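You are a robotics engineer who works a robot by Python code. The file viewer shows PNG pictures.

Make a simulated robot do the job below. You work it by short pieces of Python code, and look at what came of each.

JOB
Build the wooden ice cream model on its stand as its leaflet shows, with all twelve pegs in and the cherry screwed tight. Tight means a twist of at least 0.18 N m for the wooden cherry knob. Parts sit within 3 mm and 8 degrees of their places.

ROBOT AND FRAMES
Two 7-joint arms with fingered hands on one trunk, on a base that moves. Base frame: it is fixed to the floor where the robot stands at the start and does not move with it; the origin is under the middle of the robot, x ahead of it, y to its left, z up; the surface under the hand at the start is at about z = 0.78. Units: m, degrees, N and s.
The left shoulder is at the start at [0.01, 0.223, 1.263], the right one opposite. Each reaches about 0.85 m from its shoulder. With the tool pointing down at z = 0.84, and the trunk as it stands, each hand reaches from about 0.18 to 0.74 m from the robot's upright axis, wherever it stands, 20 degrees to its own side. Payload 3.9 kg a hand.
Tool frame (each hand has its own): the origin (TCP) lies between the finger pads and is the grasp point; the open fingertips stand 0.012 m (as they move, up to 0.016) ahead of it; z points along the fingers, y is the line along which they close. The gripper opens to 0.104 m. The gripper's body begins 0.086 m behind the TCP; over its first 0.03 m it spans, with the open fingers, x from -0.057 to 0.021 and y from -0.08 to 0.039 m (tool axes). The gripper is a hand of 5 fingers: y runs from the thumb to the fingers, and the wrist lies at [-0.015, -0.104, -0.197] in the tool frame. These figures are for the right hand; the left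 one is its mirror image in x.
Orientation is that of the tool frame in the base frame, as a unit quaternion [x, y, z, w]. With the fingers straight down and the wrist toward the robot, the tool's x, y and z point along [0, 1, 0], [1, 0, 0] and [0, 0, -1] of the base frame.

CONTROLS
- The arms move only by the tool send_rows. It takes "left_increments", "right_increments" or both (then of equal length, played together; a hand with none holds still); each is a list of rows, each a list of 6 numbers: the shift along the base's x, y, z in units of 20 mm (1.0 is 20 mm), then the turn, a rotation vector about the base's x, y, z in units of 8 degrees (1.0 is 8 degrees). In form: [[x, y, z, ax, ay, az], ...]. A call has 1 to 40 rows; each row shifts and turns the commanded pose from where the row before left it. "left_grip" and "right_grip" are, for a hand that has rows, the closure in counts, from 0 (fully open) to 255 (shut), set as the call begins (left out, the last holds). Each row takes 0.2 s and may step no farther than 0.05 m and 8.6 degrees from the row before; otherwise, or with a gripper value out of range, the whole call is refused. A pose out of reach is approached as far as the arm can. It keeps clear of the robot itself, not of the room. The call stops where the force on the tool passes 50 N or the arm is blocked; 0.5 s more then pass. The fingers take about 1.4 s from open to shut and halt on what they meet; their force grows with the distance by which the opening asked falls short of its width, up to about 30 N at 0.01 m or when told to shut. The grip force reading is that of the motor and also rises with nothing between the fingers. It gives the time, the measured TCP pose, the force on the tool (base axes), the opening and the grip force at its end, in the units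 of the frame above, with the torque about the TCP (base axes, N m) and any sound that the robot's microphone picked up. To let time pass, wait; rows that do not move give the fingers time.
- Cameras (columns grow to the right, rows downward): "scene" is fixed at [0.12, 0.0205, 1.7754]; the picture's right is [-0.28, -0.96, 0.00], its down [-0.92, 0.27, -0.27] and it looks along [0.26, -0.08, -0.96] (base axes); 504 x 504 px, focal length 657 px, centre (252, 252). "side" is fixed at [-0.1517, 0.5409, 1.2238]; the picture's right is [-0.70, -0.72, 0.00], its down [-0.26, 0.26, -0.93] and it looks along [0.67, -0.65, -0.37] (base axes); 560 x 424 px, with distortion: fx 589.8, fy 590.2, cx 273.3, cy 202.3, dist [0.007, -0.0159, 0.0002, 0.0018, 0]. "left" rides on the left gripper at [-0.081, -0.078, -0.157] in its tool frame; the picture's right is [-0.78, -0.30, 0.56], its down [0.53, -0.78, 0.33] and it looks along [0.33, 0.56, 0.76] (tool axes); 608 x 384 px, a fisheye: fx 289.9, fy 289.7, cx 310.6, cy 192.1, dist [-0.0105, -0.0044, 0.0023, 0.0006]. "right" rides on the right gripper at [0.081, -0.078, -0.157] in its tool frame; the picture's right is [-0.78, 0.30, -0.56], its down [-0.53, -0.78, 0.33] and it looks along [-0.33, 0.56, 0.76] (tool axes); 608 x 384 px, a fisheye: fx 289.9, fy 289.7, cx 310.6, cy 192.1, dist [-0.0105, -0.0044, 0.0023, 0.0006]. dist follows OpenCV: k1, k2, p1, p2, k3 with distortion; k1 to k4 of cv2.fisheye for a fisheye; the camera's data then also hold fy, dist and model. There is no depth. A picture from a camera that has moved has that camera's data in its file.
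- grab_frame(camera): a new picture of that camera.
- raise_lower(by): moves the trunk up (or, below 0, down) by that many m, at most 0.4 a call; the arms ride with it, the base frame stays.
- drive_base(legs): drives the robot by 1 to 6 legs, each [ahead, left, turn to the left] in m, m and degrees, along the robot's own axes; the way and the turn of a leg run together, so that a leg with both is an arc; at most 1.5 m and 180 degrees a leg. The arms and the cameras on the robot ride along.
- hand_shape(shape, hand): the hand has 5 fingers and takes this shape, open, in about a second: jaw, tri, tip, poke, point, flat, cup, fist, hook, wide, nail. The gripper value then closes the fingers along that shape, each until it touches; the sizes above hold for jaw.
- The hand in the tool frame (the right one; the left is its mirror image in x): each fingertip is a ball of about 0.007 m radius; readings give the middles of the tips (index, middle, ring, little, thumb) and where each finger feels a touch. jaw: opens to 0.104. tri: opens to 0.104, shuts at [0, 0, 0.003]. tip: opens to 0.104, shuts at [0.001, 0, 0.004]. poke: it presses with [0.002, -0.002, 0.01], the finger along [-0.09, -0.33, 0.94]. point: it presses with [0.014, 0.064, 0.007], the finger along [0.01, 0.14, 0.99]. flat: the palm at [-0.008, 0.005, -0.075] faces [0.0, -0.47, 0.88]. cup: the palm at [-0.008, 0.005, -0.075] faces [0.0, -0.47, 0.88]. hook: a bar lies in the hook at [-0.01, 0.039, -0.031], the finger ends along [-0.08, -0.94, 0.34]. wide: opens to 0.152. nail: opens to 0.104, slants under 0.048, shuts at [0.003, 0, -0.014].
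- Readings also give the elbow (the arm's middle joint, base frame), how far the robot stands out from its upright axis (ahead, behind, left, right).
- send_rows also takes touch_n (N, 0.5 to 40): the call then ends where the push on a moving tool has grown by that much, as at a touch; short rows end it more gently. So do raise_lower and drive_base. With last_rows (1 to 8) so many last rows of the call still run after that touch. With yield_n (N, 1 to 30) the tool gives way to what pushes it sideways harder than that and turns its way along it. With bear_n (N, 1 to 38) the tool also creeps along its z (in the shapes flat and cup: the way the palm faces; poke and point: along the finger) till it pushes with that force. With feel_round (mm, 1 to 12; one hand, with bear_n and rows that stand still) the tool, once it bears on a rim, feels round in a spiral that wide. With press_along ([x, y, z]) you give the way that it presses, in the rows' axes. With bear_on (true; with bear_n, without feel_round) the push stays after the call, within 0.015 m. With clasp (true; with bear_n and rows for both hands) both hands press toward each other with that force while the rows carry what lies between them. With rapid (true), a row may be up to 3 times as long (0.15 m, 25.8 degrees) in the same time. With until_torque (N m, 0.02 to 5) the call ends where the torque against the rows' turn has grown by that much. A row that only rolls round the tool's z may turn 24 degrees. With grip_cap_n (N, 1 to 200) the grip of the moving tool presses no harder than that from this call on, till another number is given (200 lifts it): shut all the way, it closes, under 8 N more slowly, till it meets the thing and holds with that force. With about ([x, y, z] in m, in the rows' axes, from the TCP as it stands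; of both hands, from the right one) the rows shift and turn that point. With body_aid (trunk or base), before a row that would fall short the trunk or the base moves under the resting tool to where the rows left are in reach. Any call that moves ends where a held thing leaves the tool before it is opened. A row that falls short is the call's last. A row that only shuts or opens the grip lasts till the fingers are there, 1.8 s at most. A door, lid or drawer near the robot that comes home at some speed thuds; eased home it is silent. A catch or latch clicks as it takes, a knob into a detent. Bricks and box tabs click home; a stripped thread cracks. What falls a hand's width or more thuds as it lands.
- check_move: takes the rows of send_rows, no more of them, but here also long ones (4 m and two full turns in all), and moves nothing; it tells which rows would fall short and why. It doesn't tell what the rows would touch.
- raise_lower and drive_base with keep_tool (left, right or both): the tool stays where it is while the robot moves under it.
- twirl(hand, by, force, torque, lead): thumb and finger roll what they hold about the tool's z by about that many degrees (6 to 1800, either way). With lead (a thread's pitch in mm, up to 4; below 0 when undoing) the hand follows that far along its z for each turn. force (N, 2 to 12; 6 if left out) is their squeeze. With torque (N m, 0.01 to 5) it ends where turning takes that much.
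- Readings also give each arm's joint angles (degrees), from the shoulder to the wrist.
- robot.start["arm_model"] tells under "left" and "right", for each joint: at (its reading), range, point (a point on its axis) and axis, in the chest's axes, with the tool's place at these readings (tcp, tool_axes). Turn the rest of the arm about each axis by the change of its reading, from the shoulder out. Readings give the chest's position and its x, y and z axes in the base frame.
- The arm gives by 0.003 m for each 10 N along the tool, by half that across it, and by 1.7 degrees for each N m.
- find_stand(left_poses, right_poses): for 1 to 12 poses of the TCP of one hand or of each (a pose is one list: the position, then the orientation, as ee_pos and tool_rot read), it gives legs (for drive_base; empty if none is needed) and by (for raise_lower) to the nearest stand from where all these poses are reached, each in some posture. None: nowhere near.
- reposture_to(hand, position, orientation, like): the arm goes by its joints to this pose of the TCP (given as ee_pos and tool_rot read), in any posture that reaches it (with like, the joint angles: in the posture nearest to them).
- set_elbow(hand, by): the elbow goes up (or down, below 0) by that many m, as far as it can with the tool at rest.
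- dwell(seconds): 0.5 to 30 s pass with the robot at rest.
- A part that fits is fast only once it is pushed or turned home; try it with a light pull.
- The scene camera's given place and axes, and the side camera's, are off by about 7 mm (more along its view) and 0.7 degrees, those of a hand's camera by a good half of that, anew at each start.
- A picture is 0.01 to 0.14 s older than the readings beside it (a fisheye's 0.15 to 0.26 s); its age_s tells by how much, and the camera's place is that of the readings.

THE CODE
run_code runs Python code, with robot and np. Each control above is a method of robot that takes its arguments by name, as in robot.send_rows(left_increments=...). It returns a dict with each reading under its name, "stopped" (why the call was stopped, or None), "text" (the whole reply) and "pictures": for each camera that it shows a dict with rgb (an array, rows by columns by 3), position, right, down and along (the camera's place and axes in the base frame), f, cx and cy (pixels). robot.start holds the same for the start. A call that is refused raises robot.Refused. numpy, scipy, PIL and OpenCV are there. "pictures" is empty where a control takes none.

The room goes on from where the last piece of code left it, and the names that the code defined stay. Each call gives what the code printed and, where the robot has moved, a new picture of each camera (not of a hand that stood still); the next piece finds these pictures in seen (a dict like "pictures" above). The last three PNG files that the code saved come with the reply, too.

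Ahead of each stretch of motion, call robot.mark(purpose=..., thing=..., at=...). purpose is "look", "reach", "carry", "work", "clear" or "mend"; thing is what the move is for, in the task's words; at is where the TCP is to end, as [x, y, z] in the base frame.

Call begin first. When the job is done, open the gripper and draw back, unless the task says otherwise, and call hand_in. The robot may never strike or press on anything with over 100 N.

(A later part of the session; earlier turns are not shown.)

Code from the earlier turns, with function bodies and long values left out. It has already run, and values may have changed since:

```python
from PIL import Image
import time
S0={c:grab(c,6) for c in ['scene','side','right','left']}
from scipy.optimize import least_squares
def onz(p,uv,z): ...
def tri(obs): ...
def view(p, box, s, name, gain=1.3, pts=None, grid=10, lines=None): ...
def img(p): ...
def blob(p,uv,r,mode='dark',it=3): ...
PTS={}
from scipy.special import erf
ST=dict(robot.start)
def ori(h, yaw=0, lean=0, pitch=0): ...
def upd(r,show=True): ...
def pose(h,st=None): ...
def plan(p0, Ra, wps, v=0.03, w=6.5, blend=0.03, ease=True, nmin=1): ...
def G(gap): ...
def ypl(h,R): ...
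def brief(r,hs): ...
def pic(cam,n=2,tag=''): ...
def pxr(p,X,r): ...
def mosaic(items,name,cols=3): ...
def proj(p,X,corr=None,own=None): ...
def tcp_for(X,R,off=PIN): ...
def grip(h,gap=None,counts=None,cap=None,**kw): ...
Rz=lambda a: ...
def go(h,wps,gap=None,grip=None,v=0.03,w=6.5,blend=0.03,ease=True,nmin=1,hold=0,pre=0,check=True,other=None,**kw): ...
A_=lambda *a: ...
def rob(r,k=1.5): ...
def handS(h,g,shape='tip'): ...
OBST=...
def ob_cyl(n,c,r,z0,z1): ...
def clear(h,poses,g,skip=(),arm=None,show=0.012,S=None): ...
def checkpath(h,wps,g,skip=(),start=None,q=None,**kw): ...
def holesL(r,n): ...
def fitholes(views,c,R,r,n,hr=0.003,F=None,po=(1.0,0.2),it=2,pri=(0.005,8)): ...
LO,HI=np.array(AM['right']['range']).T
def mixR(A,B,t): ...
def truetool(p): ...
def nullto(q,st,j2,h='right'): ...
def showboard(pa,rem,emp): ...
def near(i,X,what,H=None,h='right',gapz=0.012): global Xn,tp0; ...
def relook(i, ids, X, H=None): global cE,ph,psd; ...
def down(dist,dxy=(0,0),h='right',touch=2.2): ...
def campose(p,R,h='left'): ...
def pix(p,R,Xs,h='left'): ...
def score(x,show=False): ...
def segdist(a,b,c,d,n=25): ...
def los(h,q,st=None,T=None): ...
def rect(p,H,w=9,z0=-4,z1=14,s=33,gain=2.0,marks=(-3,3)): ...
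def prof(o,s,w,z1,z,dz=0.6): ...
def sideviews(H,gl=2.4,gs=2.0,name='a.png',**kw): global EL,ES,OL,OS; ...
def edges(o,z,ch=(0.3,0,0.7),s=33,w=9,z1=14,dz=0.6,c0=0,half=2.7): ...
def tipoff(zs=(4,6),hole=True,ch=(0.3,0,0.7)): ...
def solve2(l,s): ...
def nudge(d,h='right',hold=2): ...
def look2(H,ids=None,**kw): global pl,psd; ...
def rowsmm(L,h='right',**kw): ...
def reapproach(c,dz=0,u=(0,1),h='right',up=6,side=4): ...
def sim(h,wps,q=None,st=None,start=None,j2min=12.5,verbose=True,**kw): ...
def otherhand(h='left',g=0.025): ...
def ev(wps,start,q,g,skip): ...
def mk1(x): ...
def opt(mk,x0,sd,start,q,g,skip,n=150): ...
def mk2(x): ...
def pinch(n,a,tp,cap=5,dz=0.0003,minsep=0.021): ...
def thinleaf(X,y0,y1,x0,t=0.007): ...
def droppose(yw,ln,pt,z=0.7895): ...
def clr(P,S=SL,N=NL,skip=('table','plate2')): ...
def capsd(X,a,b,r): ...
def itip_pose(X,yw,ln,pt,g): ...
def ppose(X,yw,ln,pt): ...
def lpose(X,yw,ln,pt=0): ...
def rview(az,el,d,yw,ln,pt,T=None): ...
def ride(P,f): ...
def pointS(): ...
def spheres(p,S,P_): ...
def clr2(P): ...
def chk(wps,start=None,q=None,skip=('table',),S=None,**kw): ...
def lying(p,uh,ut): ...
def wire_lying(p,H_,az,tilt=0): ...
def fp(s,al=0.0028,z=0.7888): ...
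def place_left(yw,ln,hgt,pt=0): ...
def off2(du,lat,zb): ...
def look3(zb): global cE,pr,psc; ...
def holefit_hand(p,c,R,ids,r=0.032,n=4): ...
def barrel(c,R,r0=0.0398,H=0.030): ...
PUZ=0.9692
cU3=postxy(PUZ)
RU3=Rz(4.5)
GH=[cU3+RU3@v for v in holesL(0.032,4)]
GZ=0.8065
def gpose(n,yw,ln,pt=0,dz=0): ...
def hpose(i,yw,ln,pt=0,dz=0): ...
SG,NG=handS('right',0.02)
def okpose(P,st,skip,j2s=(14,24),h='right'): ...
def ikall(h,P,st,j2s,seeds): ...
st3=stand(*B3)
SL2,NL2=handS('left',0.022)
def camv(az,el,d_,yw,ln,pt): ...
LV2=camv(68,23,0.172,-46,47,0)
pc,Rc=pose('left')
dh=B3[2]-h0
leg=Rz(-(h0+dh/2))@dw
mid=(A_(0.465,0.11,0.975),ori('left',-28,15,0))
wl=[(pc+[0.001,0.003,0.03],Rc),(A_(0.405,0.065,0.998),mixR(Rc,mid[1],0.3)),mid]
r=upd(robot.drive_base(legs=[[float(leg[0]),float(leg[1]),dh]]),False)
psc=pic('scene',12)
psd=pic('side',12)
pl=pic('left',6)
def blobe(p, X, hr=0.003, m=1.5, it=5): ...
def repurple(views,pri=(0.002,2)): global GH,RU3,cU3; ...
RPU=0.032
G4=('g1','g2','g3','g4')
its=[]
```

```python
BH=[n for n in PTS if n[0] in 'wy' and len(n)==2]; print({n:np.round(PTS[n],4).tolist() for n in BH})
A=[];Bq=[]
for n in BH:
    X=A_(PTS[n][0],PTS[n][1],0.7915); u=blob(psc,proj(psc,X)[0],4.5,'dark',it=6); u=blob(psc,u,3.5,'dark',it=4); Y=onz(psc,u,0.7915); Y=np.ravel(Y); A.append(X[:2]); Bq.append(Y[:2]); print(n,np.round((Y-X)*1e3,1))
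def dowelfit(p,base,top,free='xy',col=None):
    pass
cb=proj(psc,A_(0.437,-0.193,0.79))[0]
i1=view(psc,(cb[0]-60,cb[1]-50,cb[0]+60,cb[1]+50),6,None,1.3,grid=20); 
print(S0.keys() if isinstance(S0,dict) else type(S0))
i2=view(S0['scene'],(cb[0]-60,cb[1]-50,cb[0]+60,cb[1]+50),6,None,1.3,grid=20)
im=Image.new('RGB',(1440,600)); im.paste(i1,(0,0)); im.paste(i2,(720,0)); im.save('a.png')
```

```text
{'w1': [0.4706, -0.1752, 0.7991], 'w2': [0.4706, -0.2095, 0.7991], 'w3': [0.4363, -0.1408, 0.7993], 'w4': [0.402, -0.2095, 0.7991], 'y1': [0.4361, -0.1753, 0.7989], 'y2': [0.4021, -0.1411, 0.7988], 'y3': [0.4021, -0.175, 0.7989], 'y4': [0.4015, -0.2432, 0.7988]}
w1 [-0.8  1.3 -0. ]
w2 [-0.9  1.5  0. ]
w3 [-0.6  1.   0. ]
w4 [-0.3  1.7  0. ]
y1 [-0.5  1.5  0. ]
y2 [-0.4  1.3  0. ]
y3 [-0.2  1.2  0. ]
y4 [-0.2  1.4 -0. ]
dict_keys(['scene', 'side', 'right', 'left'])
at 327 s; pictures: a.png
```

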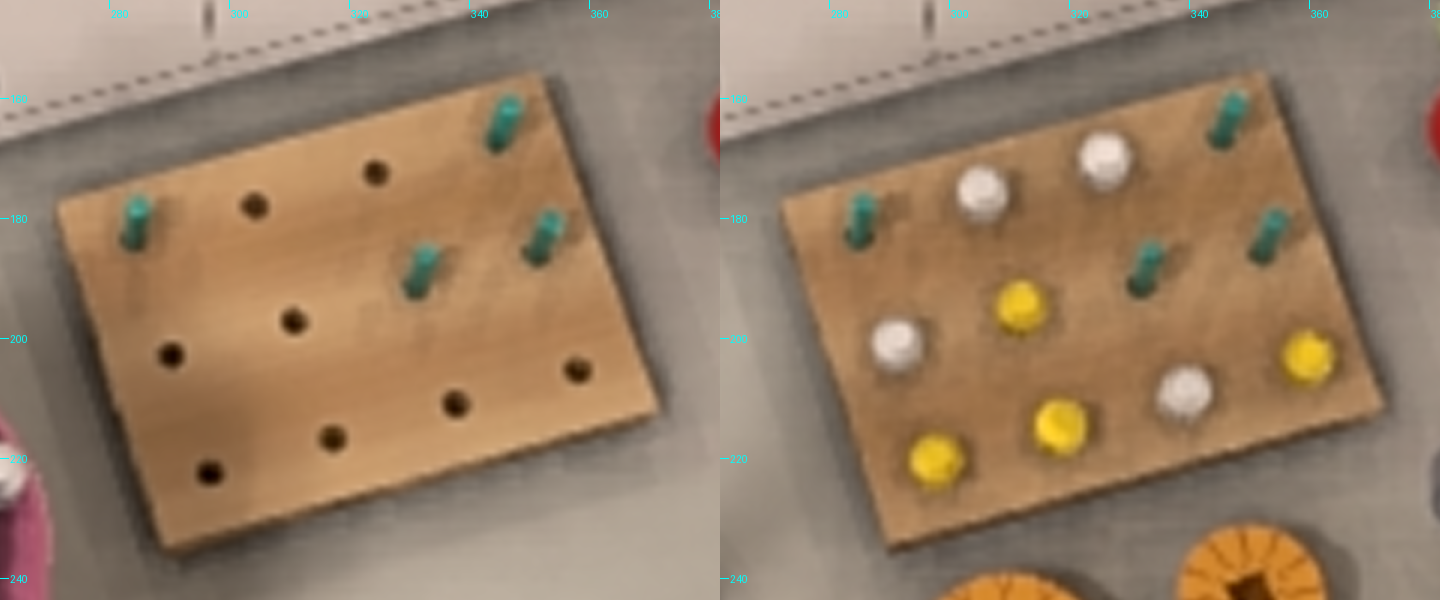

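```python
gi={'g1':(2,0),'w1':(2,1),'w2':(2,2),'g2':(2,3),'w3':(1,0),'y1':(1,1),'g3':(1,2),'g4':(1,3),'y2':(0,0),'y3':(0,1),'w4':(0,2),'y4':(0,3)}
def gridp(x,n): i,j=gi[n]; return x[:2]+(Rz(x[2])@A_(i*x[3],-j*x[3],0))[:2]
q=least_squares(lambda x:np.concatenate([(gridp(x,n)-b)*1e3 for n,b in zip(BH,Bq)]),[0.402,-0.14,0,0.034]); print(q.x,np.round(q.fun,1))
for n in gi: PTS[n]=A_(*gridp(q.x,n),PTS[n][2])
for n in G4: ob_cyl(n,PTS[n][:2],0.003,0.79,0.816); print(n,PTS[n])
def teal(p):
    a=img(p); return ((a[...,1]+a[...,2])/2-a[...,0])/(a.mean(2)+15)
def cylpoly(p,b,t,r):
    ax=(t-b)/np.linalg.norm(t-b); e1=np.cross(ax,[1,0,0]); e1/=np.linalg.norm(e1); e2=np.cross(ax,e1); a=np.arange(20)*np.pi/10; C=r*(np.outer(np.cos(a),e1)+np.outer(np.sin(a),e2))
    U=proj(p,np.vstack([b+C,t+C])); from scipy.spatial import ConvexHull; return U[ConvexHull(U).vertices]
def convmask(U,xx,yy,s):
    E=np.roll(U,-1,0)-U; Nn=np.stack([E[:,1],-E[:,0]],1); Nn/=np.linalg.norm(Nn,axis=1)[:,None]+1e-12
    d=((xx[:,None]-U[:,0])*Nn[:,0]+(yy[:,None]-U[:,1])*Nn[:,1]).max(1); return 0.5*(1-erf(d/s/np.sqrt(2)))
def standing(ps,n,L=0.024):
    b=A_(PTS[n][0],PTS[n][1],0.7919); D=[]
    for p in ps:
        U=cylpoly(p,b,b+[0,0,L],0.0055); yy,xx=np.mgrid[int(U[:,1].min())-1:int(U[:,1].max())+3,int(U[:,0].min())-1:int(U[:,0].max())+3]; xx=xx.ravel(); yy=yy.ravel(); k=convmask(U,xx,yy,0.5)>0.02; D.append((p,xx[k],yy[k],teal(p)[yy[k],xx[k]]))
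    def res(x):
        o=[]
        for p,xx,yy,I in D:
            m=convmask(cylpoly(p,b+[x[0]/1e3,x[1]/1e3,0],b+[x[2]/1e3,x[3]/1e3,L],x[4]/1e3),xx,yy,0.9); A=np.stack([m,1-m],1); k=np.linalg.lstsq(A,I,rcond=None)[0]; o.append((A@k-I)/0.08)
        return np.concatenate(o+[x[:2]/0.4,(x[2:4]-x[:2])/1.5,[(x[4]-2.7)/0.3]])
    q=least_squares(res,[0,0,0,0,2.7],loss='soft_l1'); print(n,'foot',np.round(q.x[:2],1),'top',np.round(q.x[2:4],1),'r %.2f'%q.x[4]); return b+[q.x[0]/1e3,q.x[1]/1e3,0],b+[q.x[2]/1e3,q.x[3]/1e3,L]
for n in G4: standing([psc],n)
def to_dowel(start,n,yw,ln,zc=None):
    pc,Rc=start; a=gpose(n,yw,ln); pre=(a[0]+[0,0,0.026],a[1]); wps=[]
    if pc[2]>0.95:
        wps=[(A_(pc[0],pc[1],1.012 if pc[1]<-0.03 else 1.028),Rc)]
        if pc[1]>-0.03: wps+=[(A_(pc[0]*0.7+a[0][0]*0.3,-0.075,1.02),mixR(Rc,a[1],0.3))]
        wps+=[(A_(a[0][0]*0.75+pc[0]*0.25,min(a[0][1]+0.02,-0.135),0.97),mixR(Rc,a[1],0.75))]
    else: wps=[(A_(0.36,-0.15,0.9),mixR(Rc,a[1],0.6))]
    return wps+[(a[0]+[0,0,0.065],a[1]),pre],a
def to_hole(start,i,yw,ln,dz=0.019):
    pc,Rc=start; b=hpose(i,yw,ln,0,dz)
    wps=[(pc+[0,0,0.03],Rc),(A_(pc[0]*0.85+b[0][0]*0.15,min(pc[1]+0.02,-0.135),0.95),mixR(Rc,b[1],0.25))]
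    if i==1: wps+=[(A_(0.39,-0.07,1.025),mixR(Rc,b[1],0.7)),(A_(0.384,0.0,1.026),b[1]),(b[0]+[0,0,0.012],b[1])]
    else: wps+=[(A_(b[0][0]*0.8+pc[0]*0.2,-0.085,1.018),mixR(Rc,b[1],0.75)),(b[0]+[0,0,0.012],b[1])]
    return wps+[b]
def simg(seq,reset=(),q=None,start=None):
    keep=dict(OBST); start=start or pose('right'); q=np.array(ST['right_joint angles'] if q is None else q,float)
    for k,(n,yw,ln,i,pyw) in enumerate(seq):
        if k in reset: q=nullto(q,ST,13)
        w1,a=to_dowel(start,n,yw,ln); q,o1=sim('right',w1+[a],q=q,start=start,verbose=False,v=0.008,blend=0.015); clear('right',plan(*start,w1+[a],v=0.008,blend=0.015),0.02,skip=(n,'board','plate2')+tuple(['d%d'%seq[k-1][3]] if k else []),arm=o1,show=0.009); OBST.pop(n)
        e=hpose(i,pyw,ln); w2=to_hole(a,i,pyw,ln)+[e]; q,o2=sim('right',w2,q=q,start=a,verbose=False,v=0.008,blend=0.012); clear('right',plan(*a,w2,v=0.008,blend=0.012),0.006,skip=('board','plate2','purple'),arm=o2,show=0.009); start=e; ob_cyl('d%d'%i,GH[i][:2],0.003,PUZ,PUZ+0.024)
        o=o1+o2; Q=np.array([x[0] for x in o]); m=np.minimum(Q-LO,HI-Q).min(0)
        print(n,i,'edge %.3f'%min(x[2] for x in o),'margin',np.round(m).astype(int),'q pick',np.round(o1[-1][0]).astype(int),'q end',np.round(q).astype(int))
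    OBST.clear(); OBST.update(keep)
C_=SL2[:,:3]@LV2[1].T+LV2[0]; OBST['hand']=lambda X:(np.linalg.norm(X[:,None]-C_[None],axis=2)-SL2[:,3]).min(1)
simg([('g1',25,8,0,52),('g3',5,8,3,20),('g4',10,2,2,48),('g2',-25,8,1,30)])
```

```text
[ 0.4017 -0.1397 -0.1148  0.034 ] [-0.  -0.  -0.   0.   0.   0.  -0.1 -0.   0.  -0.1  0.1  0.1 -0.1  0.1  0.2  0. ]
g1 [ 0.4698 -0.1399  0.8039]
g2 [ 0.4696 -0.242   0.8039]
g3 [ 0.4356 -0.2079  0.8038]
g4 [ 0.4356 -0.2419  0.8039]
g1 foot [ 1.3 -0.3] top [ 0.3 -0.2] r 2.71
g2 foot [ 0.8 -0.8] top [-0.5 -0. ] r 2.74
g3 foot [ 0.8 -0.4] top [ 0.1 -0.2] r 2.70
g4 foot [ 0.9 -0.8] top [-0.1 -0.4] r 2.71
   clear: ('leaflet', 13)
   clear: ('post', 11)
g1 0 edge -0.342 margin [ 34  36 125  23  95  22 148] q pick [ 20  31 -12  78  55 -62 -24] q end [ 30  33 -18 107  66 -89 -15]
   clear: [('wall', 3.9, 'arm', 27)]
   clear: ('wall', 13)
g3 3 edge -0.363 margin [ 74  56 129  18  96  22 154] q pick [  8  34  -2  87  45 -59  -5] q end [ 17  36 -10 125  47 -89  16]
   clear: [('wall', -5.7, 'arm', 25), ('g2', 2.8, 'index', 47)]
   clear: [('wall', -8.5, 'arm', 23), ('post', 9.0, 'curled', 52)]
g4 2 edge -0.376 margin [ 75  59 132  17 101  23 155] q pick [  9  37  -2  85  47 -58 -14] q end [ 19  40 -15 126  59 -87  -5]
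   clear: [('wall', 7.1, 'arm', 27), ('post', 8.3, 'itip', 0)]
   clear: ('post', 10)
g2 1 edge -0.360 margin [ 78  53 128  17 102  21 141] q pick [ 12  30  -3  85  20 -60  30] q end [ 23  32 -19 124  47 -90  14]
at 327 s; pictures: none, as the robot has not moved
```

```python
t0=time.time()
SS,NS=handS('right',0.008)
keepO=dict(OBST)
def okc(P,S,N,skip,m): return clr(P,S,N,skip)[0]>m
def beam_search(q0,start0,pegs,holes,done=(),W=14,allow_reset=True):
    beam=[(0.0,np.array(q0,float),start0,tuple(pegs),tuple(done),[])]
    for depth in range(len(pegs)):
        new=[]
        for cost,q,start,rem,dn,hist in beam:
            nxt=[i for i in holes if i not in dn and not(i==1 and 0 not in dn) and not(i==2 and 3 not in dn)]
            for n in rem:
                for ln in (0,8,16):
                    for yw in (-45,-30,-15,0,15,30):
                        a=gpose(n,yw,ln)
                        if not okc(a,SG,NG,tuple(x for x in G4 if x not in rem)+(n,'plate2','board'),0.007): continue
                        w1,a=to_dowel(start,n,yw,ln); q1,o1=sim('right',w1+[a],q=q,start=start,verbose=False,v=0.03,blend=0.015); e1=min(x[2] for x in o1)
                        if e1<-0.312: continue
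                        for rs in ((0,1) if allow_reset and q1[1]>17 else (0,)):
                            qq=nullto(q1,ST,13) if rs else q1
                            for i in nxt:
                                for pyw in {0:(45,58),1:(15,30,45),2:(40,55),3:(0,15,30)}[i]:
                                    e=hpose(i,pyw,ln)
                                    if not okc(e,SG,NG,('purple',),0.006): continue
                                    new.append((cost+rs*1.0+abs(yw-pyw)/150+abs(ypl('right',start[1])[0]-yw)/150,qq,a,n,yw,ln,i,pyw,rs,rem,dn,hist,e1))
        new.sort(key=lambda x:x[0]+x[1][1]/25); out=[]; seen_=set()
        for c,qq,a,n,yw,ln,i,pyw,rs,rem,dn,hist,e1 in new[:900]:
            e=hpose(i,pyw,ln); q2,o2=sim('right',to_hole(a,i,pyw,ln)+[e],q=qq,start=a,verbose=False,v=0.03,blend=0.012); e2=min(x[2] for x in o2); Q=np.array([x[0] for x in o2]); m=np.minimum(Q-LO,HI-Q).min()
            if e2<-0.312 or m<9: continue
            out.append((c,q2,e,tuple(x for x in rem if x!=n),dn+(i,),hist+[(n,yw,ln,i,pyw,rs,round(float(min(e1,e2)),3),int(m),int(q2[1]))]))
        out.sort(key=lambda x:x[0]+x[1][1]/20); beam=[]
        cnt={}
        for o in out:
            k=(o[3],tuple(sorted(o[4])),sum(h[5] for h in o[5])); cnt[k]=cnt.get(k,0)+1
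            if cnt[k]<=2: beam.append(o)
            if len(beam)>=W: break
        print(depth,len(new),len(out),time.time()-t0, beam[0][5] if beam else None)
        if not beam or time.time()-t0>200: break
    return beam
bm=beam_search(ST['right_joint angles'],pose('right'),G4,(0,1,2,3),W=8)
for b in bm: print(round(b[0],2),b[5])
```

```text
0 165 112 5.531200885772705 [('g1', -15, 16, 3, 0, 0, -0.283, 14, 24)]
1 776 347 30.420633554458618 [('g3', -30, 16, 3, 15, 0, -0.292, 16, 26), ('g1', 15, 16, 0, 45, 0, -0.306, 15, 25)]
2 250 186 41.00505971908569 [('g2', -45, 16, 3, 15, 0, -0.276, 15, 24), ('g3', 0, 16, 0, 45, 0, -0.311, 15, 24), ('g1', 15, 16, 1, 15, 0, -0.307, 15, 22)]
3 16 8 44.95632791519165 [('g4', -30, 16, 3, 0, 0, -0.299, 14, 24), ('g1', 15, 16, 0, 45, 0, -0.311, 16, 26), ('g3', -45, 16, 1, 15, 0, -0.306, 15, 22), ('g2', -45, 8, 2, 40, 1, -0.312, 15, 29)]
3.55 [('g4', -30, 16, 3, 0, 0, -0.299, 14, 24), ('g1', 15, 16, 0, 45, 0, -0.311, 16, 26), ('g3', -45, 16, 1, 15, 0, -0.306, 15, 22), ('g2', -45, 8, 2, 40, 1, -0.312, 15, 29)]
3.55 [('g3', -30, 16, 3, 15, 0, -0.292, 16, 26), ('g1', 15, 16, 0, 45, 0, -0.306, 15, 25), ('g4', -45, 16, 1, 15, 0, -0.308, 15, 22), ('g2', -45, 8, 2, 40, 1, -0.312, 15, 29)]
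at 327 s; pictures: none, as the robot has not moved
```

```python
OBST.clear(); OBST.update(keepO)
n,yw,ln='g3',-28,16
w1,a=to_dowel(pose('right'),n,yw,ln)
q,o=checkpath('right',w1+[a],0.02,skip=(n,'board','plate2'),v=0.008,blend=0.015)
h_=OBST.pop('hand')
wl=[(A_(0.43,0.07,0.915),mixR(pose('left')[1],LV2[1],0.55)),LV2]
q,o=checkpath('left',wl,0.06,v=0.008,blend=0.02); q,o=checkpath('left',wl[:1],0.095,v=0.008,blend=0.02); OBST['hand']=h_
robot.mark(purpose='reach',thing='green peg',at=a[0].tolist())
go('right',w1,gap=0.02,v=0.026,blend=0.02,hold=2,other=dict(wps=wl,grip=G(0.022)))
pr=pic('right',8); pl=pic('left',10)
view(pr,(0,0,608,384),1.6,'a.png',1.3,grid=0,pts=proj(pr,np.array([[*PTS[k][:2],0.7915] for k in gi])))
view(pl,(400,40,608,260),4,'b.png',1.6,grid=20,pts=proj(pl,np.array(GH)))
```

```text
sim end q [  4.  20.   9.  95.  18. -61.  26.] elbow [ 0.013 -0.177  0.956] | min elbow edge y -0.260 at x 0.02 min wrist y -0.220 limit margin [ 34  36 126  20 103  42 143]
   clear: [('g4', 11.6, 'curled', 35)]
sim end q [ 60.   4. -86.  43. 130. -44. -25.] elbow [0.26  0.382 1.099] | min elbow edge y 0.328 at x 0.26 min wrist y 0.208 limit margin [72 27 19 40 34 71 96]
   clear: ('leaflet', 24)
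sim end q [  79.   18. -108.   77.  113.  -23.   10.] elbow [0.286 0.463 1.195] | min elbow edge y 0.377 at x 0.30 min wrist y 0.215 limit margin [72 38 19 40 51 85 96]
   clear: ('pink', 39)
t 331.2 right [ 0.4355 -0.2094  0.8369] yaw/lean/pitch [-28.11  16.09   0.01] F [-0.3, 0.5, -0.6] T [0.01, 0.02, 0.04] gap 0.0186 gf 0.0 
   q [3.7, 20.1, 10.2, 99.6, 18.7, -66.2, 27.1] elbow [0.0172, -0.1798, 0.958] stopped None
t 331.2 left [0.442  0.0214 0.8657] yaw/lean/pitch [-45.69  46.83  -0.02] F [0.2, 0.7, 0.3] T [-0.04, -0.01, -0.01] gap 0.0224 gf 0.1 
   q [59.3, 4.5, -84.0, 45.5, 126.6, -43.6, -22.4] elbow [0.2608, 0.3858, 1.0957] stopped None
   > left_mean force: [-0.09, -0.17, -0.28]
   > right_mean force: [0.34, 0.1, -0.17]
   > left joints allow a turn about the tool's z of: [20.0, -100.0]
   > right joints allow a turn about the tool's z of: [180.0, -180.0]
   > stops so far: 1
at 331 s; pictures: scene, right, left, side, a.png, b.png
```

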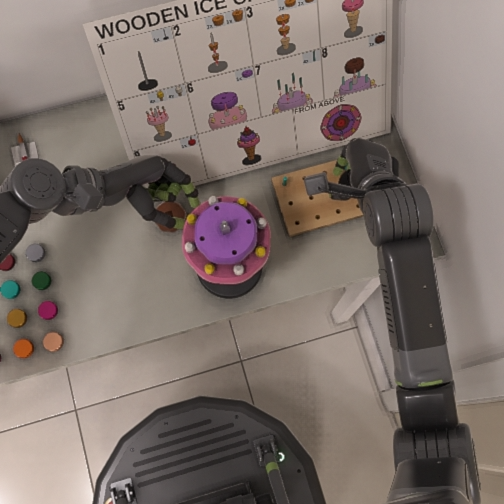

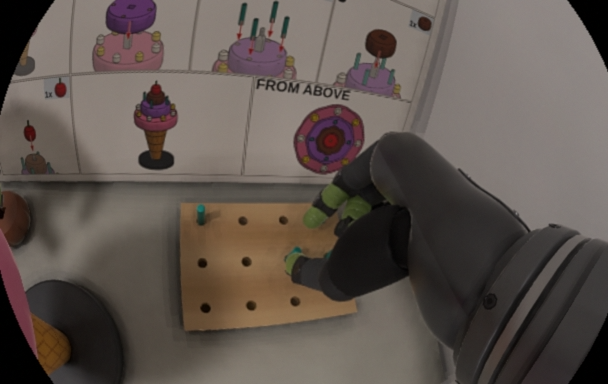

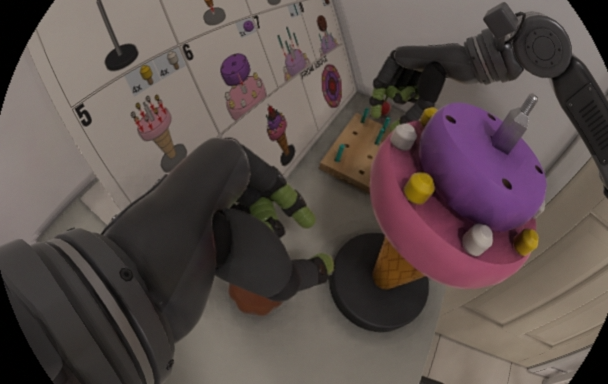

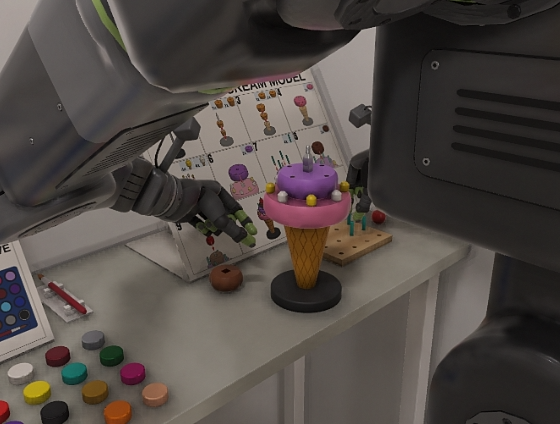

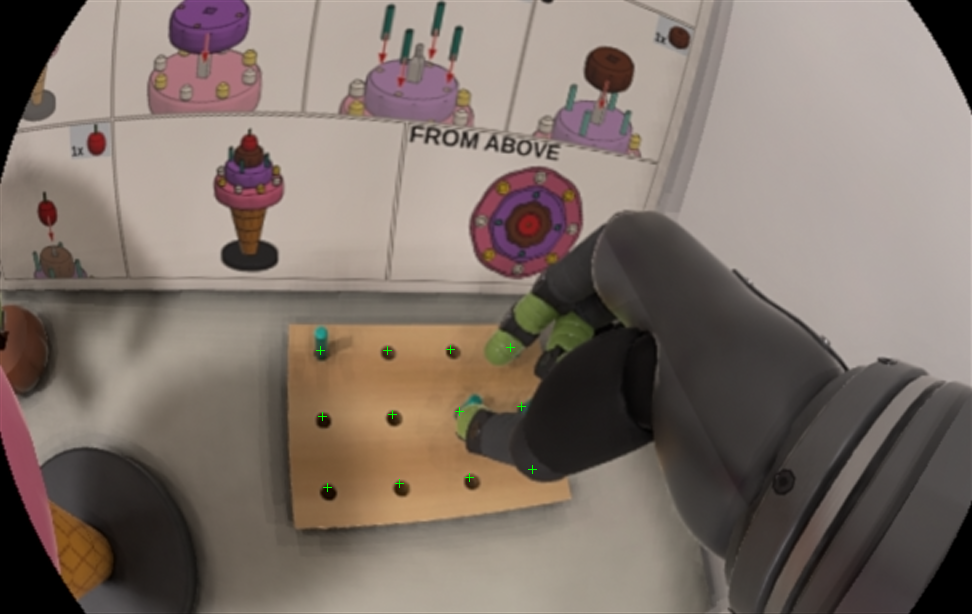

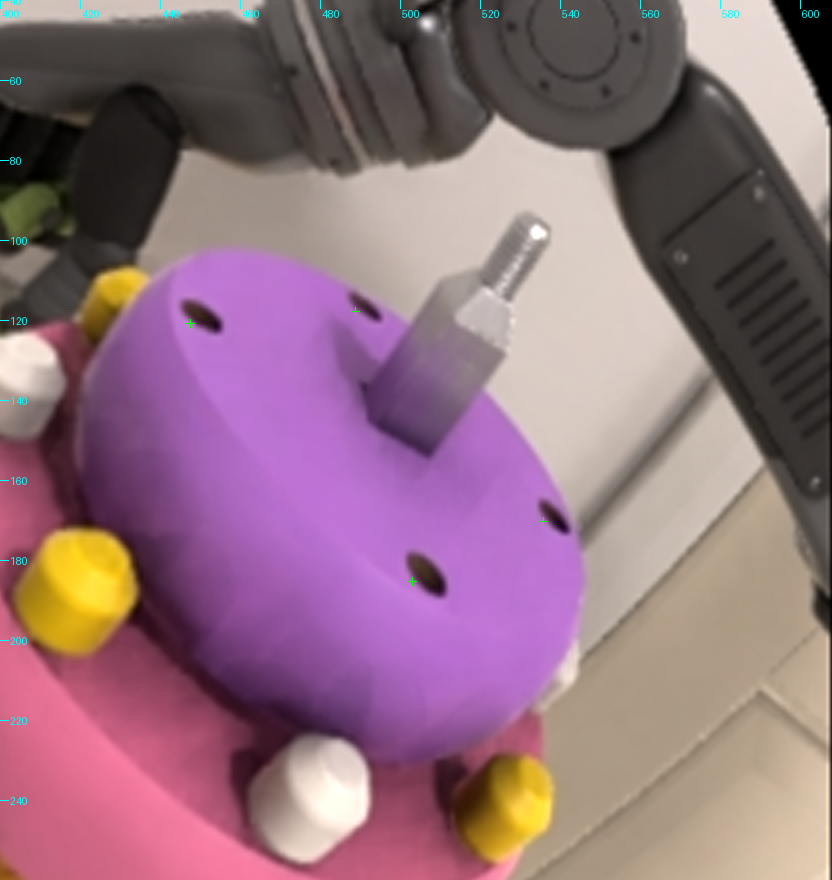

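```python
def locate_e(p,X,hr=0.003,start=None,extra=None):
    X=np.array(X); p['own']=np.zeros(6) if start is None else np.array(start); po=np.array([0.002]*3+[np.radians(0.3)]*3)
    for it in range(3):
        U=np.array([blobe(p,x,hr,m=4 if it==0 and start is None else 1.8) for x in X])
        q=least_squares(lambda x:np.concatenate([rob(((proj(p,X,own=x)-U)/0.2).ravel(),2),x/po]),np.zeros(6),x_scale=0.001); p['own']=q.x
    print(p['cam'],'own',np.round(q.x[:3]*1e3,1),np.round(np.degrees(q.x[3:]),2),np.round(np.linalg.norm(proj(p,X)-U,axis=1),1))
locate_e(pl,GH); OWNL=pl['own'].copy()
def bh(ks): return [[*PTS[k][:2],0.7915] for k in ks]
locate_e(pr,bh(('w1','w2','w3','y1','y2','y3','w4'))); tp,tR=truetool(pr); print('true-read',(tp-pose('right')[0])*1e3,ypl('right',tR),ST['right_fingertips'])
psd=pic('side',10)
standing([pr],'g1')
T=np.array(ST['right_fingertips']); b=A_(*PTS['g3'][:2],0.7919)
mosaic([(p,proj(p,b+[0,0,0.025])[0],r_,1.6,dict(grid=10,pts=proj(p,np.array([b,b+[0,0,0.024],tp+tR@T[0],tp+tR@T[4]])))) for p,r_ in ((pr,45),(psd,25),(pl,25))],'a.png',3)
```

```text
left own [-1.2  1.   1.4] [ 0.1   0.   -0.07] [0.  0.1 0.1 0.1]
right own [-1.1 -1.2  2.7] [0.01 0.03 0.16] [0.2 0.1 0.1 0.1 0.2 0.2 0.2]
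true-read [ 2.3998  0.3958 -2.1359] [-28.1899  16.1256  -0.0978] [[0.0005, 0.0178, 0.0043], [-0.0096, -0.0039, -0.0468], [-0.0242, -0.007, -0.0553], [-0.0359, -0.0081, -0.0616], [0.0, -0.0175, 0.0029]]
g1 foot [ 0.7 -0.1] top [ 1.2 -0.3] r 2.71
at 331 s; pictures: a.png
```

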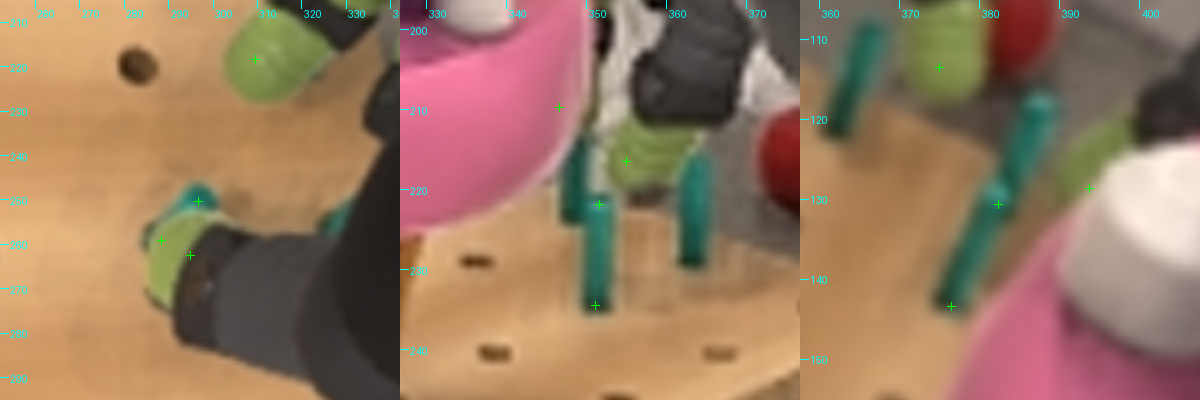

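```python
PING=A_(0.0004,0,0.0036)
def pinch_dowel(n,yw,ln,tp,xy=None,cap=6):
    R=ori('right',yw,ln); xy=PTS[n][:2] if xy is None else xy; tg=tcp_for(A_(xy[0],xy[1],GZ),R,PING); pc,Rc=pose('right'); d=tg-tp; print('move',d*1e3)
    go('right',[(pc+d*[1,1,0]+[0,0,-0.008],R),(pc+d,R)],v=0.009,blend=0.003,hold=1)
    r=grip('right',counts=255,cap=cap); T=np.array(r['right_fingertips']); print('sep',np.linalg.norm(T[0]-T[4])); OBST.pop(n,None); return r
r=pinch_dowel('g3',-28,16,tp,PTS['g3'][:2]+[0.0003,-0.0001])
pr=pic('right',8); psd=pic('side',8); pl=pic('left',8); pl['own']=OWNL
b=A_(*PTS['g3'][:2],0.7919)
mosaic([(p,proj(p,b+[0,0,0.015])[0],r_,1.6,dict(grid=10,pts=proj(p,np.array([b,b+[0,0,0.024]])))) for p,r_ in ((pr,45),(psd,25),(pl,25))],'a.png',3)
```

```text
move [ -2.5973  -0.1686 -24.9138]
t 332.9 right [ 0.4334 -0.2105  0.8113] yaw/lean/pitch [-28.11  16.09   0.01] F [0.2, 0.4, -0.1] T [-0.02, 0.0, 0.0] gap 0.0186 gf 0.1 
   q [2.7, 19.3, 9.9, 96.2, 18.4, -61.7, 26.1] elbow [0.0107, -0.1748, 0.9539] stopped None
   > right joints allow a turn about the tool's z of: [180.0, -180.0]
   > stops so far: 1
t 334.0 right [ 0.4333 -0.2106  0.8114] yaw/lean/pitch [-28.11  16.09   0.01] F [0.6, 0.4, 0.1] T [-0.01, -0.02, 0.01] gap 0.0003 gf 4.6 
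   q [2.7, 19.3, 9.9, 96.2, 18.4, -61.7, 26.1] elbow [0.0107, -0.1748, 0.9539] stopped None
   > left_mean force: [-0.32, -0.03, -0.33]
   > right_mean force: [0.02, 0.01, 0.18]
   > right joints allow a turn about the tool's z of: [180.0, -180.0]
   > stops so far: 1
   tips [[0.0018, 0.0021, 0.003], [-0.0096, -0.0042, -0.049], [-0.0252, -0.0064, -0.0573], [-0.0366, -0.0082, -0.0637], [0.0002, -0.0067, 0.0019]]
sep 0.009011659114724659
at 336 s; pictures: scene, right, side, a.png
```

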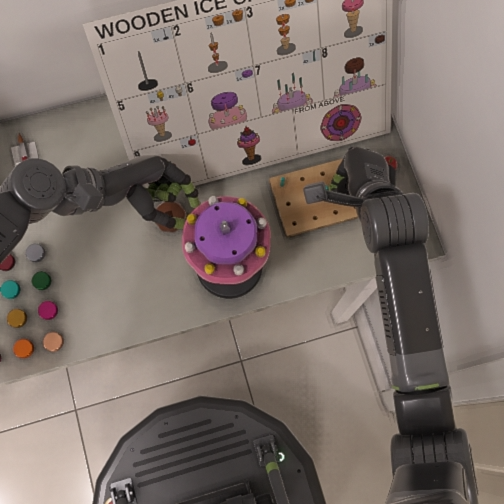

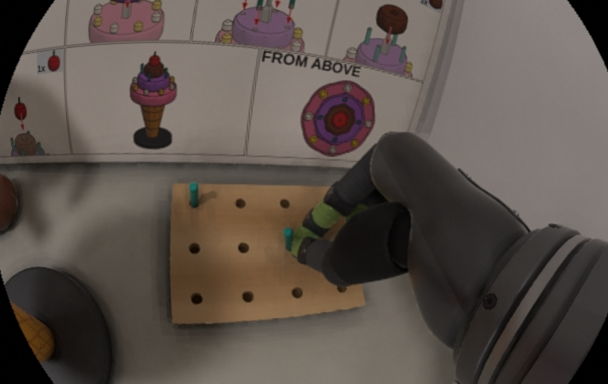

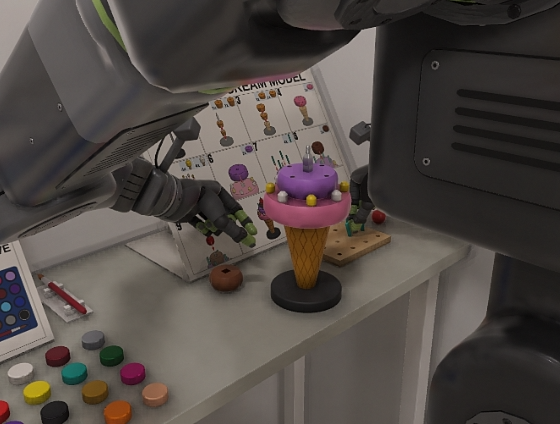

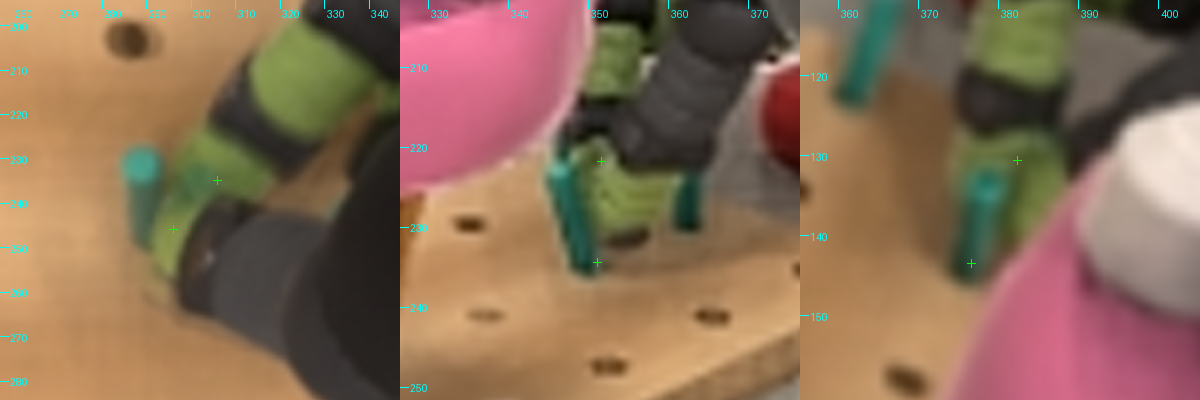

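```python
robot.mark(purpose='mend',thing='green peg',at=pose('right')[0].tolist())
r=grip('right',gap=0.02)
pr=pic('right',8); psd=pic('side',8); pl=pic('left',8); pl['own']=OWNL; psc=pic('scene',8)
mosaic([(p,proj(p,b+[0,0,0.015])[0],r_,1.6,dict(grid=10,pts=proj(p,np.array([b,b+[0,0,0.024]])))) for p,r_ in ((pr,45),(psd,25),(pl,25))],'a.png',3)
```

```text
t 337.4 right [ 0.4333 -0.2105  0.8113] yaw/lean/pitch [-28.11  16.09   0.01] F [0.0, 0.2, -0.2] T [-0.02, 0.01, 0.0] gap 0.0202 gf 0.1 
   q [2.7, 19.3, 9.9, 96.2, 18.4, -61.7, 26.1] elbow [0.0107, -0.1748, 0.9539] stopped None
   > left_mean force: [-0.06, -0.07, -0.04]
   > right_mean force: [-0.01, 0.1, -0.05]
   > right joints allow a turn about the tool's z of: [180.0, -180.0]
   > stops so far: 1
   tips [[0.0007, 0.0167, 0.004], [-0.0076, -0.0044, -0.0472], [-0.0256, -0.0075, -0.0565], [-0.0367, -0.0082, -0.0623], [0.0002, -0.0182, 0.0037]]
at 339 s; pictures: scene, right, side, a.png
```

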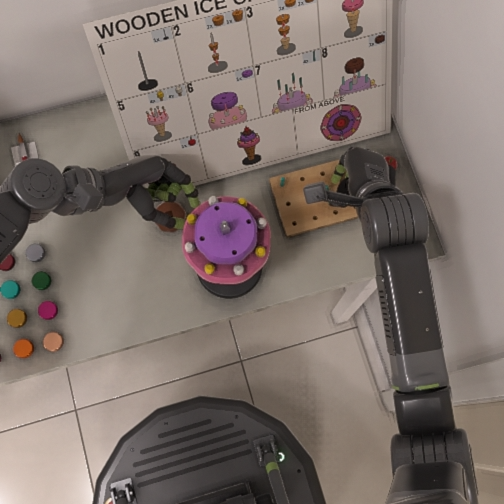

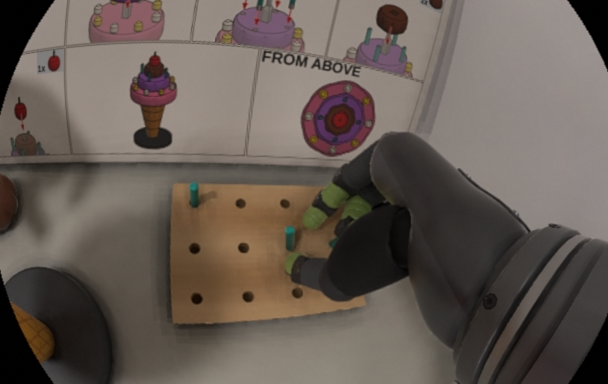

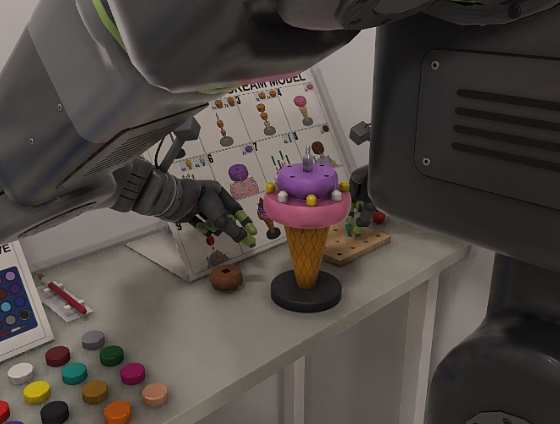

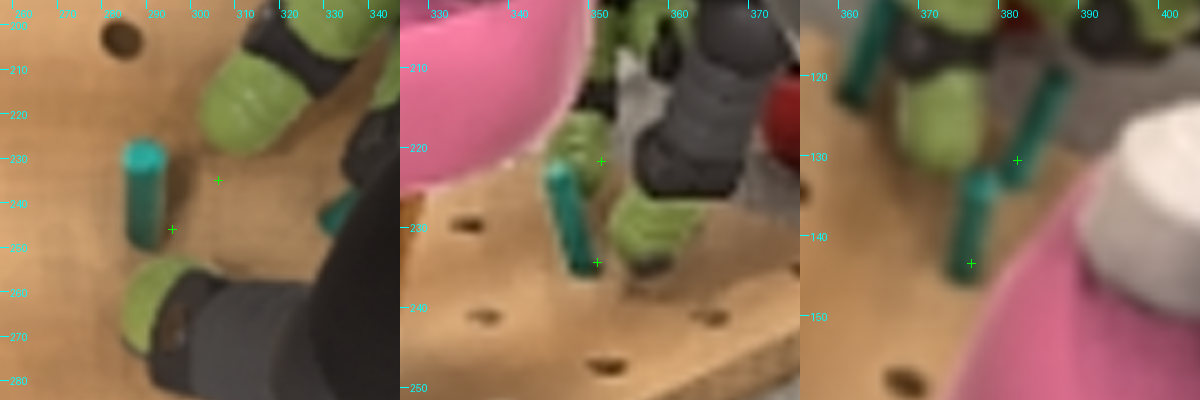

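```python
BX=np.array([0.4017,-0.1397,-0.1148,0.034])
def reboard(views,hand=None):
    global BX
    x0=BX.copy(); po=np.array([0.0015]*3+[np.radians(0.2)]*3); own0=hand.get('own',np.zeros(6)).copy() if hand is not None else None; x=np.zeros(9)
    mk=lambda x:x0+[x[0]/1e3,x[1]/1e3,x[2],0]; ow=lambda x:own0+np.concatenate([x[3:6]/1e3,np.radians(x[6:9])])
    for it in range(3):
        D=[]
        for p,ks in views:
            D.append((p,ks,np.array([blobe(p,A_(*gridp(mk(x),k),0.7915),m=5 if it==0 else 1.8) for k in ks])))
        def res(x):
            if hand is not None: hand['own']=ow(x)
            return np.concatenate([rob(((proj(p,np.array([[*gridp(mk(x),k),0.7915] for k in ks]))-U)/0.2).ravel(),2) for p,ks,U in D]+[x[:3]/10,x[3:6]/1.5,x[6:9]/0.2])
        x=least_squares(res,x).x; res(x)
    BX=mk(x); print('board',BX,'x',np.round(x,2),[np.round(np.linalg.norm(proj(p,np.array([[*gridp(BX,k),0.7915] for k in ks]))-U,axis=1),1).tolist() for p,ks,U in D])
    for k in gi:
        PTS[k]=A_(*gridp(BX,k),PTS[k][2])
        if k in OBST: ob_cyl(k,PTS[k][:2],0.003,0.79,0.816)
BX[1]+=0.004
pr['own']=np.array([-1.1e-3,-1.2e-3,2.7e-3,0,0,np.radians(0.16)])
reboard([(psc,('w3','y2','y3','w4')),(pr,('w1','w2','w3','y1','y2','y3'))],pr)
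tp,tR=truetool(pr); print('true-read',(tp-pose('right')[0])*1e3)
def dowelfit(ps,b,t,pri=(3,3),r=0.0027,occl=None,show=True):
    # free fit of both ends of the visible part of a dowel
    b=np.array(b);t=np.array(t)
    for rep in range(2):
        D=[]; ax=(t-b)/np.linalg.norm(t-b)
        for p in ps:
            U=cylpoly(p,b-ax*0.002,t+ax*0.002,0.0052); yy,xx=np.mgrid[int(U[:,1].min())-1:int(U[:,1].max())+3,int(U[:,0].min())-1:int(U[:,0].max())+3]; xx=xx.ravel(); yy=yy.ravel(); k=convmask(U,xx,yy,0.5)>0.02; D.append((p,xx[k],yy[k],teal(p)[yy[k],xx[k]]))
        def res(x):
            o=[]
            for p,xx,yy,I in D:
                m=convmask(cylpoly(p,b+x[:3]/1e3,t+x[3:6]/1e3,r),xx,yy,0.9); A=np.stack([m,1-m],1); k=np.linalg.lstsq(A,I,rcond=None)[0]; o.append((A@k-I)/0.08)
            return np.concatenate(o+[x[:3]/pri[0],x[3:6]/pri[1]])
        x=least_squares(res,np.zeros(6),loss='soft_l1').x; b=b+x[:3]/1e3; t=t+x[3:]/1e3
    ax=(t-b)/np.linalg.norm(t-b); print('foot',b,'top',t,'len %.1f'%(np.linalg.norm(t-b)*1e3),'tilt xy',np.round(np.degrees(np.arcsin(ax[:2])),1))
    if show: mosaic([(p,proj(p,(b+t)/2)[0],pxr(p,b,0.022),1.7,dict(grid=0,lines=[np.vstack([U:=cylpoly(p,b,t,r),U[:1]])])) for p in ps],'a.png',3)
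    return b,t
b=A_(*PTS['g3'][:2],0.7919)
t0_=tri([(pr,(289,229.5)),(psd,(346.3,222.8)),(pl,(378,133.5))]); print(t0_)
```

```text
board [ 0.4019 -0.1352 -0.5262  0.034 ] x [ 0.22  0.46 -0.41  1.07  1.58 -1.4  -0.17  0.03 -0.07] [[0.1, 0.1, 0.1, 0.1], [0.1, 0.0, 0.1, 0.1, 0.2, 0.2]]
true-read [ 0.904   1.2141 -1.5929]
(array([ 0.4389, -0.1967,  0.8162]), array([ 0.0566,  0.007 , -0.2789,  0.1231,  0.1391, -0.0327]))
at 339 s; pictures: none, as the robot has not moved
```

```python
bD,tD=dowelfit([pr,psd,pl],b,t0_[0],pri=(0.7,1.5)); print('hole',b,(bD-b)*1e3)
print('in tool', np.round((tR.T@(bD-tp))*1e3,1), np.round((tR.T@(tD-tp))*1e3,1))
b_old=A_(0.4356,-0.2079,0.7919); print('old axis in tool',np.round((tR.T@(b_old+[0,0,0.0146]-tp))*1e3,1),np.round((tR.T@(b_old+[0,0,0.024]-tp))*1e3,1))
print(np.round(tR,3))
view(pr,(230,170,380,300),7,'b.png',1.6,grid=10)
```

```text
foot [ 0.4361 -0.2027  0.7934] top [ 0.4389 -0.1968  0.8173] len 24.7 tilt xy [ 6.3 13.7]
hole [ 0.4353 -0.2036  0.7919] [0.8507 0.903  1.5435]
in tool [ 2.  -1.4 17.5] [14.8 -1.8 -3.6]
old axis in tool [0.9 0.6 3.6] [ 3.5  0.6 -5.4]
[[ 0.454  0.882  0.13 ]
 [ 0.847 -0.472  0.244]
 [ 0.276 -0.    -0.961]]
at 339 s; pictures: a.png, b.png
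```

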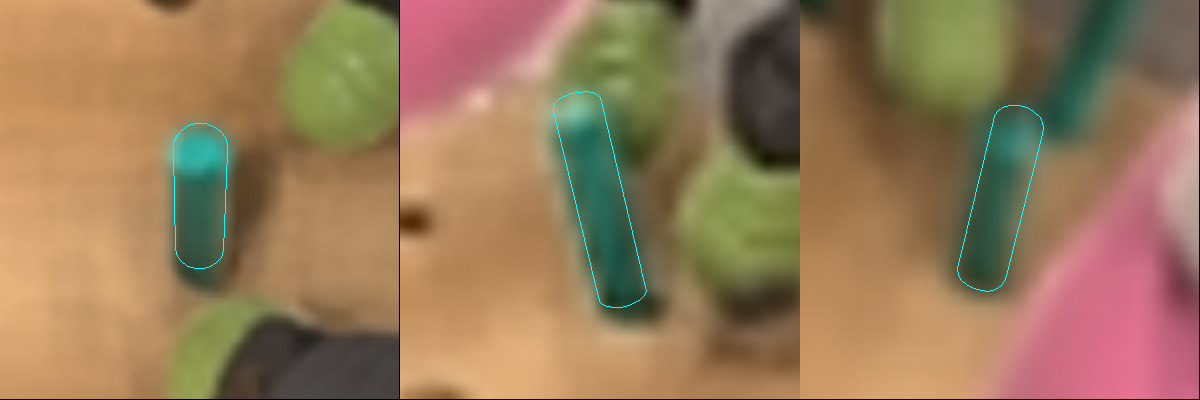

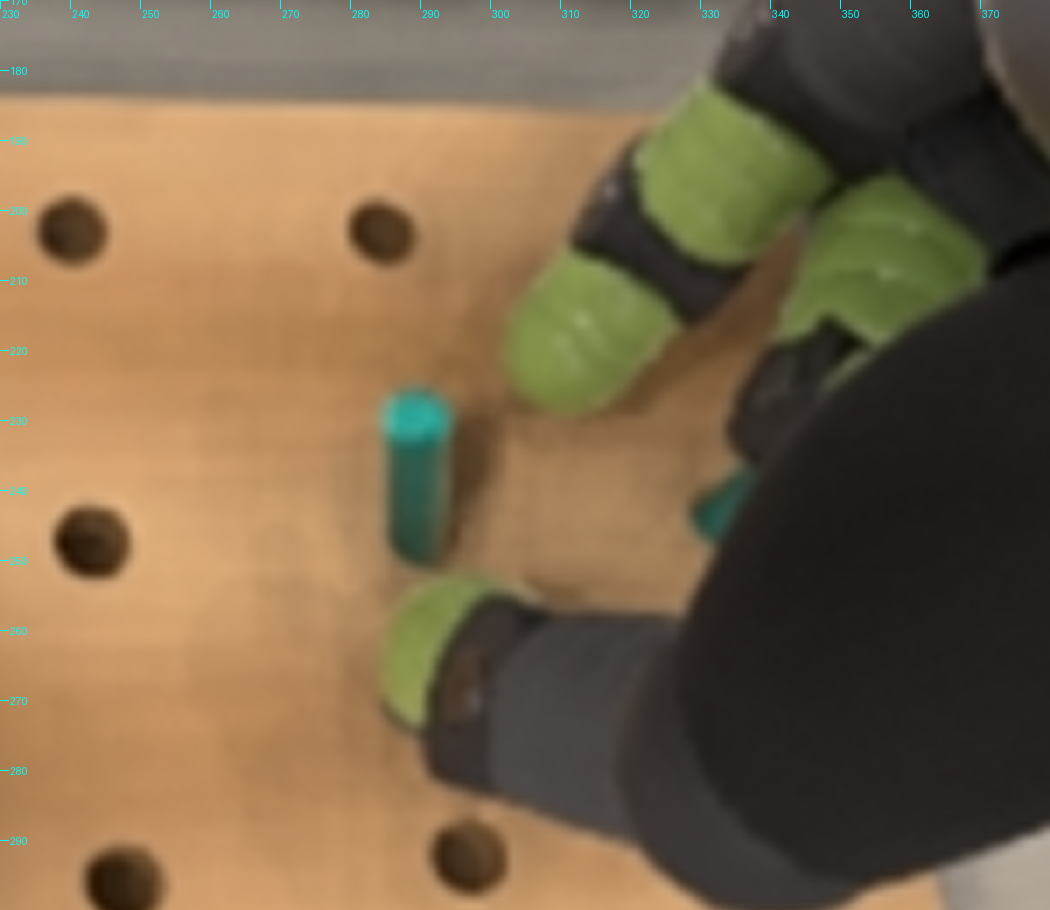

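```python
b=A_(*PTS['g3'][:2],0.7919)
axD=(tD-bD)/np.linalg.norm(tD-bD); Xp=bD+axD*(0.8075-bD[2])/axD[2]; print(Xp)
Rn=ori('right',-28,6); tg=tcp_for(Xp,Rn,A_(0.0005,0,0.0036)); pc,Rc=pose('right'); tgt_=(pc+tg-tp,Rn); print((tg-tp)*1e3)
q,o=checkpath('right',[tgt_],0.02,skip=('g3','plate2'),v=0.002)
robot.mark(purpose='mend',thing='green peg',at=tgt_[0].tolist())
go('right',[tgt_],v=0.004,w=3.5,hold=2)
pr=pic('right',8); psd=pic('side',8); pl=pic('left',8); pl['own']=OWNL
locate_e(pr,bh(('w1','w2','w3','y1','y2','y3'))); tp,tR=truetool(pr); print('true-read',(tp-pose('right')[0])*1e3)
bD,tD=dowelfit([pr,psd,pl],bD,tD,pri=(0.5,0.7))
a_,b_=tR.T@(bD-tp),tR.T@(tD-tp); f=(0.0036-a_[2])/(b_[2]-a_[2]); print('axis at pinch level',(a_+f*(b_-a_))*1e3,'top',b_*1e3,ST['right_fingertips'])
view(pr,(230,170,380,300),7,'b.png',1.6,grid=10,pts=proj(pr,np.array([tp+tR@A_(0.0005,0,0.0036),bD+f*(tD-bD)]+[tp+tR@np.array(ST['right_fingertips'][k]) for k in (0,4)])))
```

```text
[ 0.4377 -0.1992  0.8075]
[3.1288 9.322  1.3209]
sim end q [  6.  18.   4.  97.   6. -68.  29.] elbow [ 0.03  -0.166  0.953] | min elbow edge y -0.245 at x 0.01 min wrist y -0.219 limit margin [ 69  41 137  47 147  47 143]
   clear: [('board', 9.9, 'ttip', 0)]
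t 340.1 right [ 0.4359 -0.1989  0.812 ] yaw/lean/pitch [-27.78   5.92   0.04] F [-0.8, -0.1, 0.4] T [0.0, 0.0, 0.02] gap 0.0203 gf 0.1 
   q [5.7, 17.8, 4.3, 97.3, 6.1, -68.2, 28.7] elbow [0.0317, -0.1658, 0.9538] stopped None
   > left_mean force: [0.4, 0.55, 0.17]
   > right_mean force: [0.15, 0.51, 0.38]
   > right joints allow a turn about the tool's z of: [170.0, -190.0]
   > stops so far: 1
right own [ 0.3 -0.9  1.6] [ 0.01 -0.    0.03] [0.1 0.  0.1 0.1 0.  0. ]
true-read [ 0.2642 -0.5171 -1.1023]
foot [ 0.436  -0.2021  0.7945] top [ 0.4393 -0.1965  0.8174] len 23.9 tilt xy [ 7.9 13.6]
axis at pinch level [0.8092 1.2863 3.6   ] top [ 4.6927  1.3905 -6.0731] [[0.0007, 0.0167, 0.004], [-0.0076, -0.0044, -0.0472], [-0.0256, -0.0075, -0.0565], [-0.0367, -0.0082, -0.0623], [0.0002, -0.0182, 0.0037]]
at 340 s; pictures: scene, right, side, a.png, b.png
```

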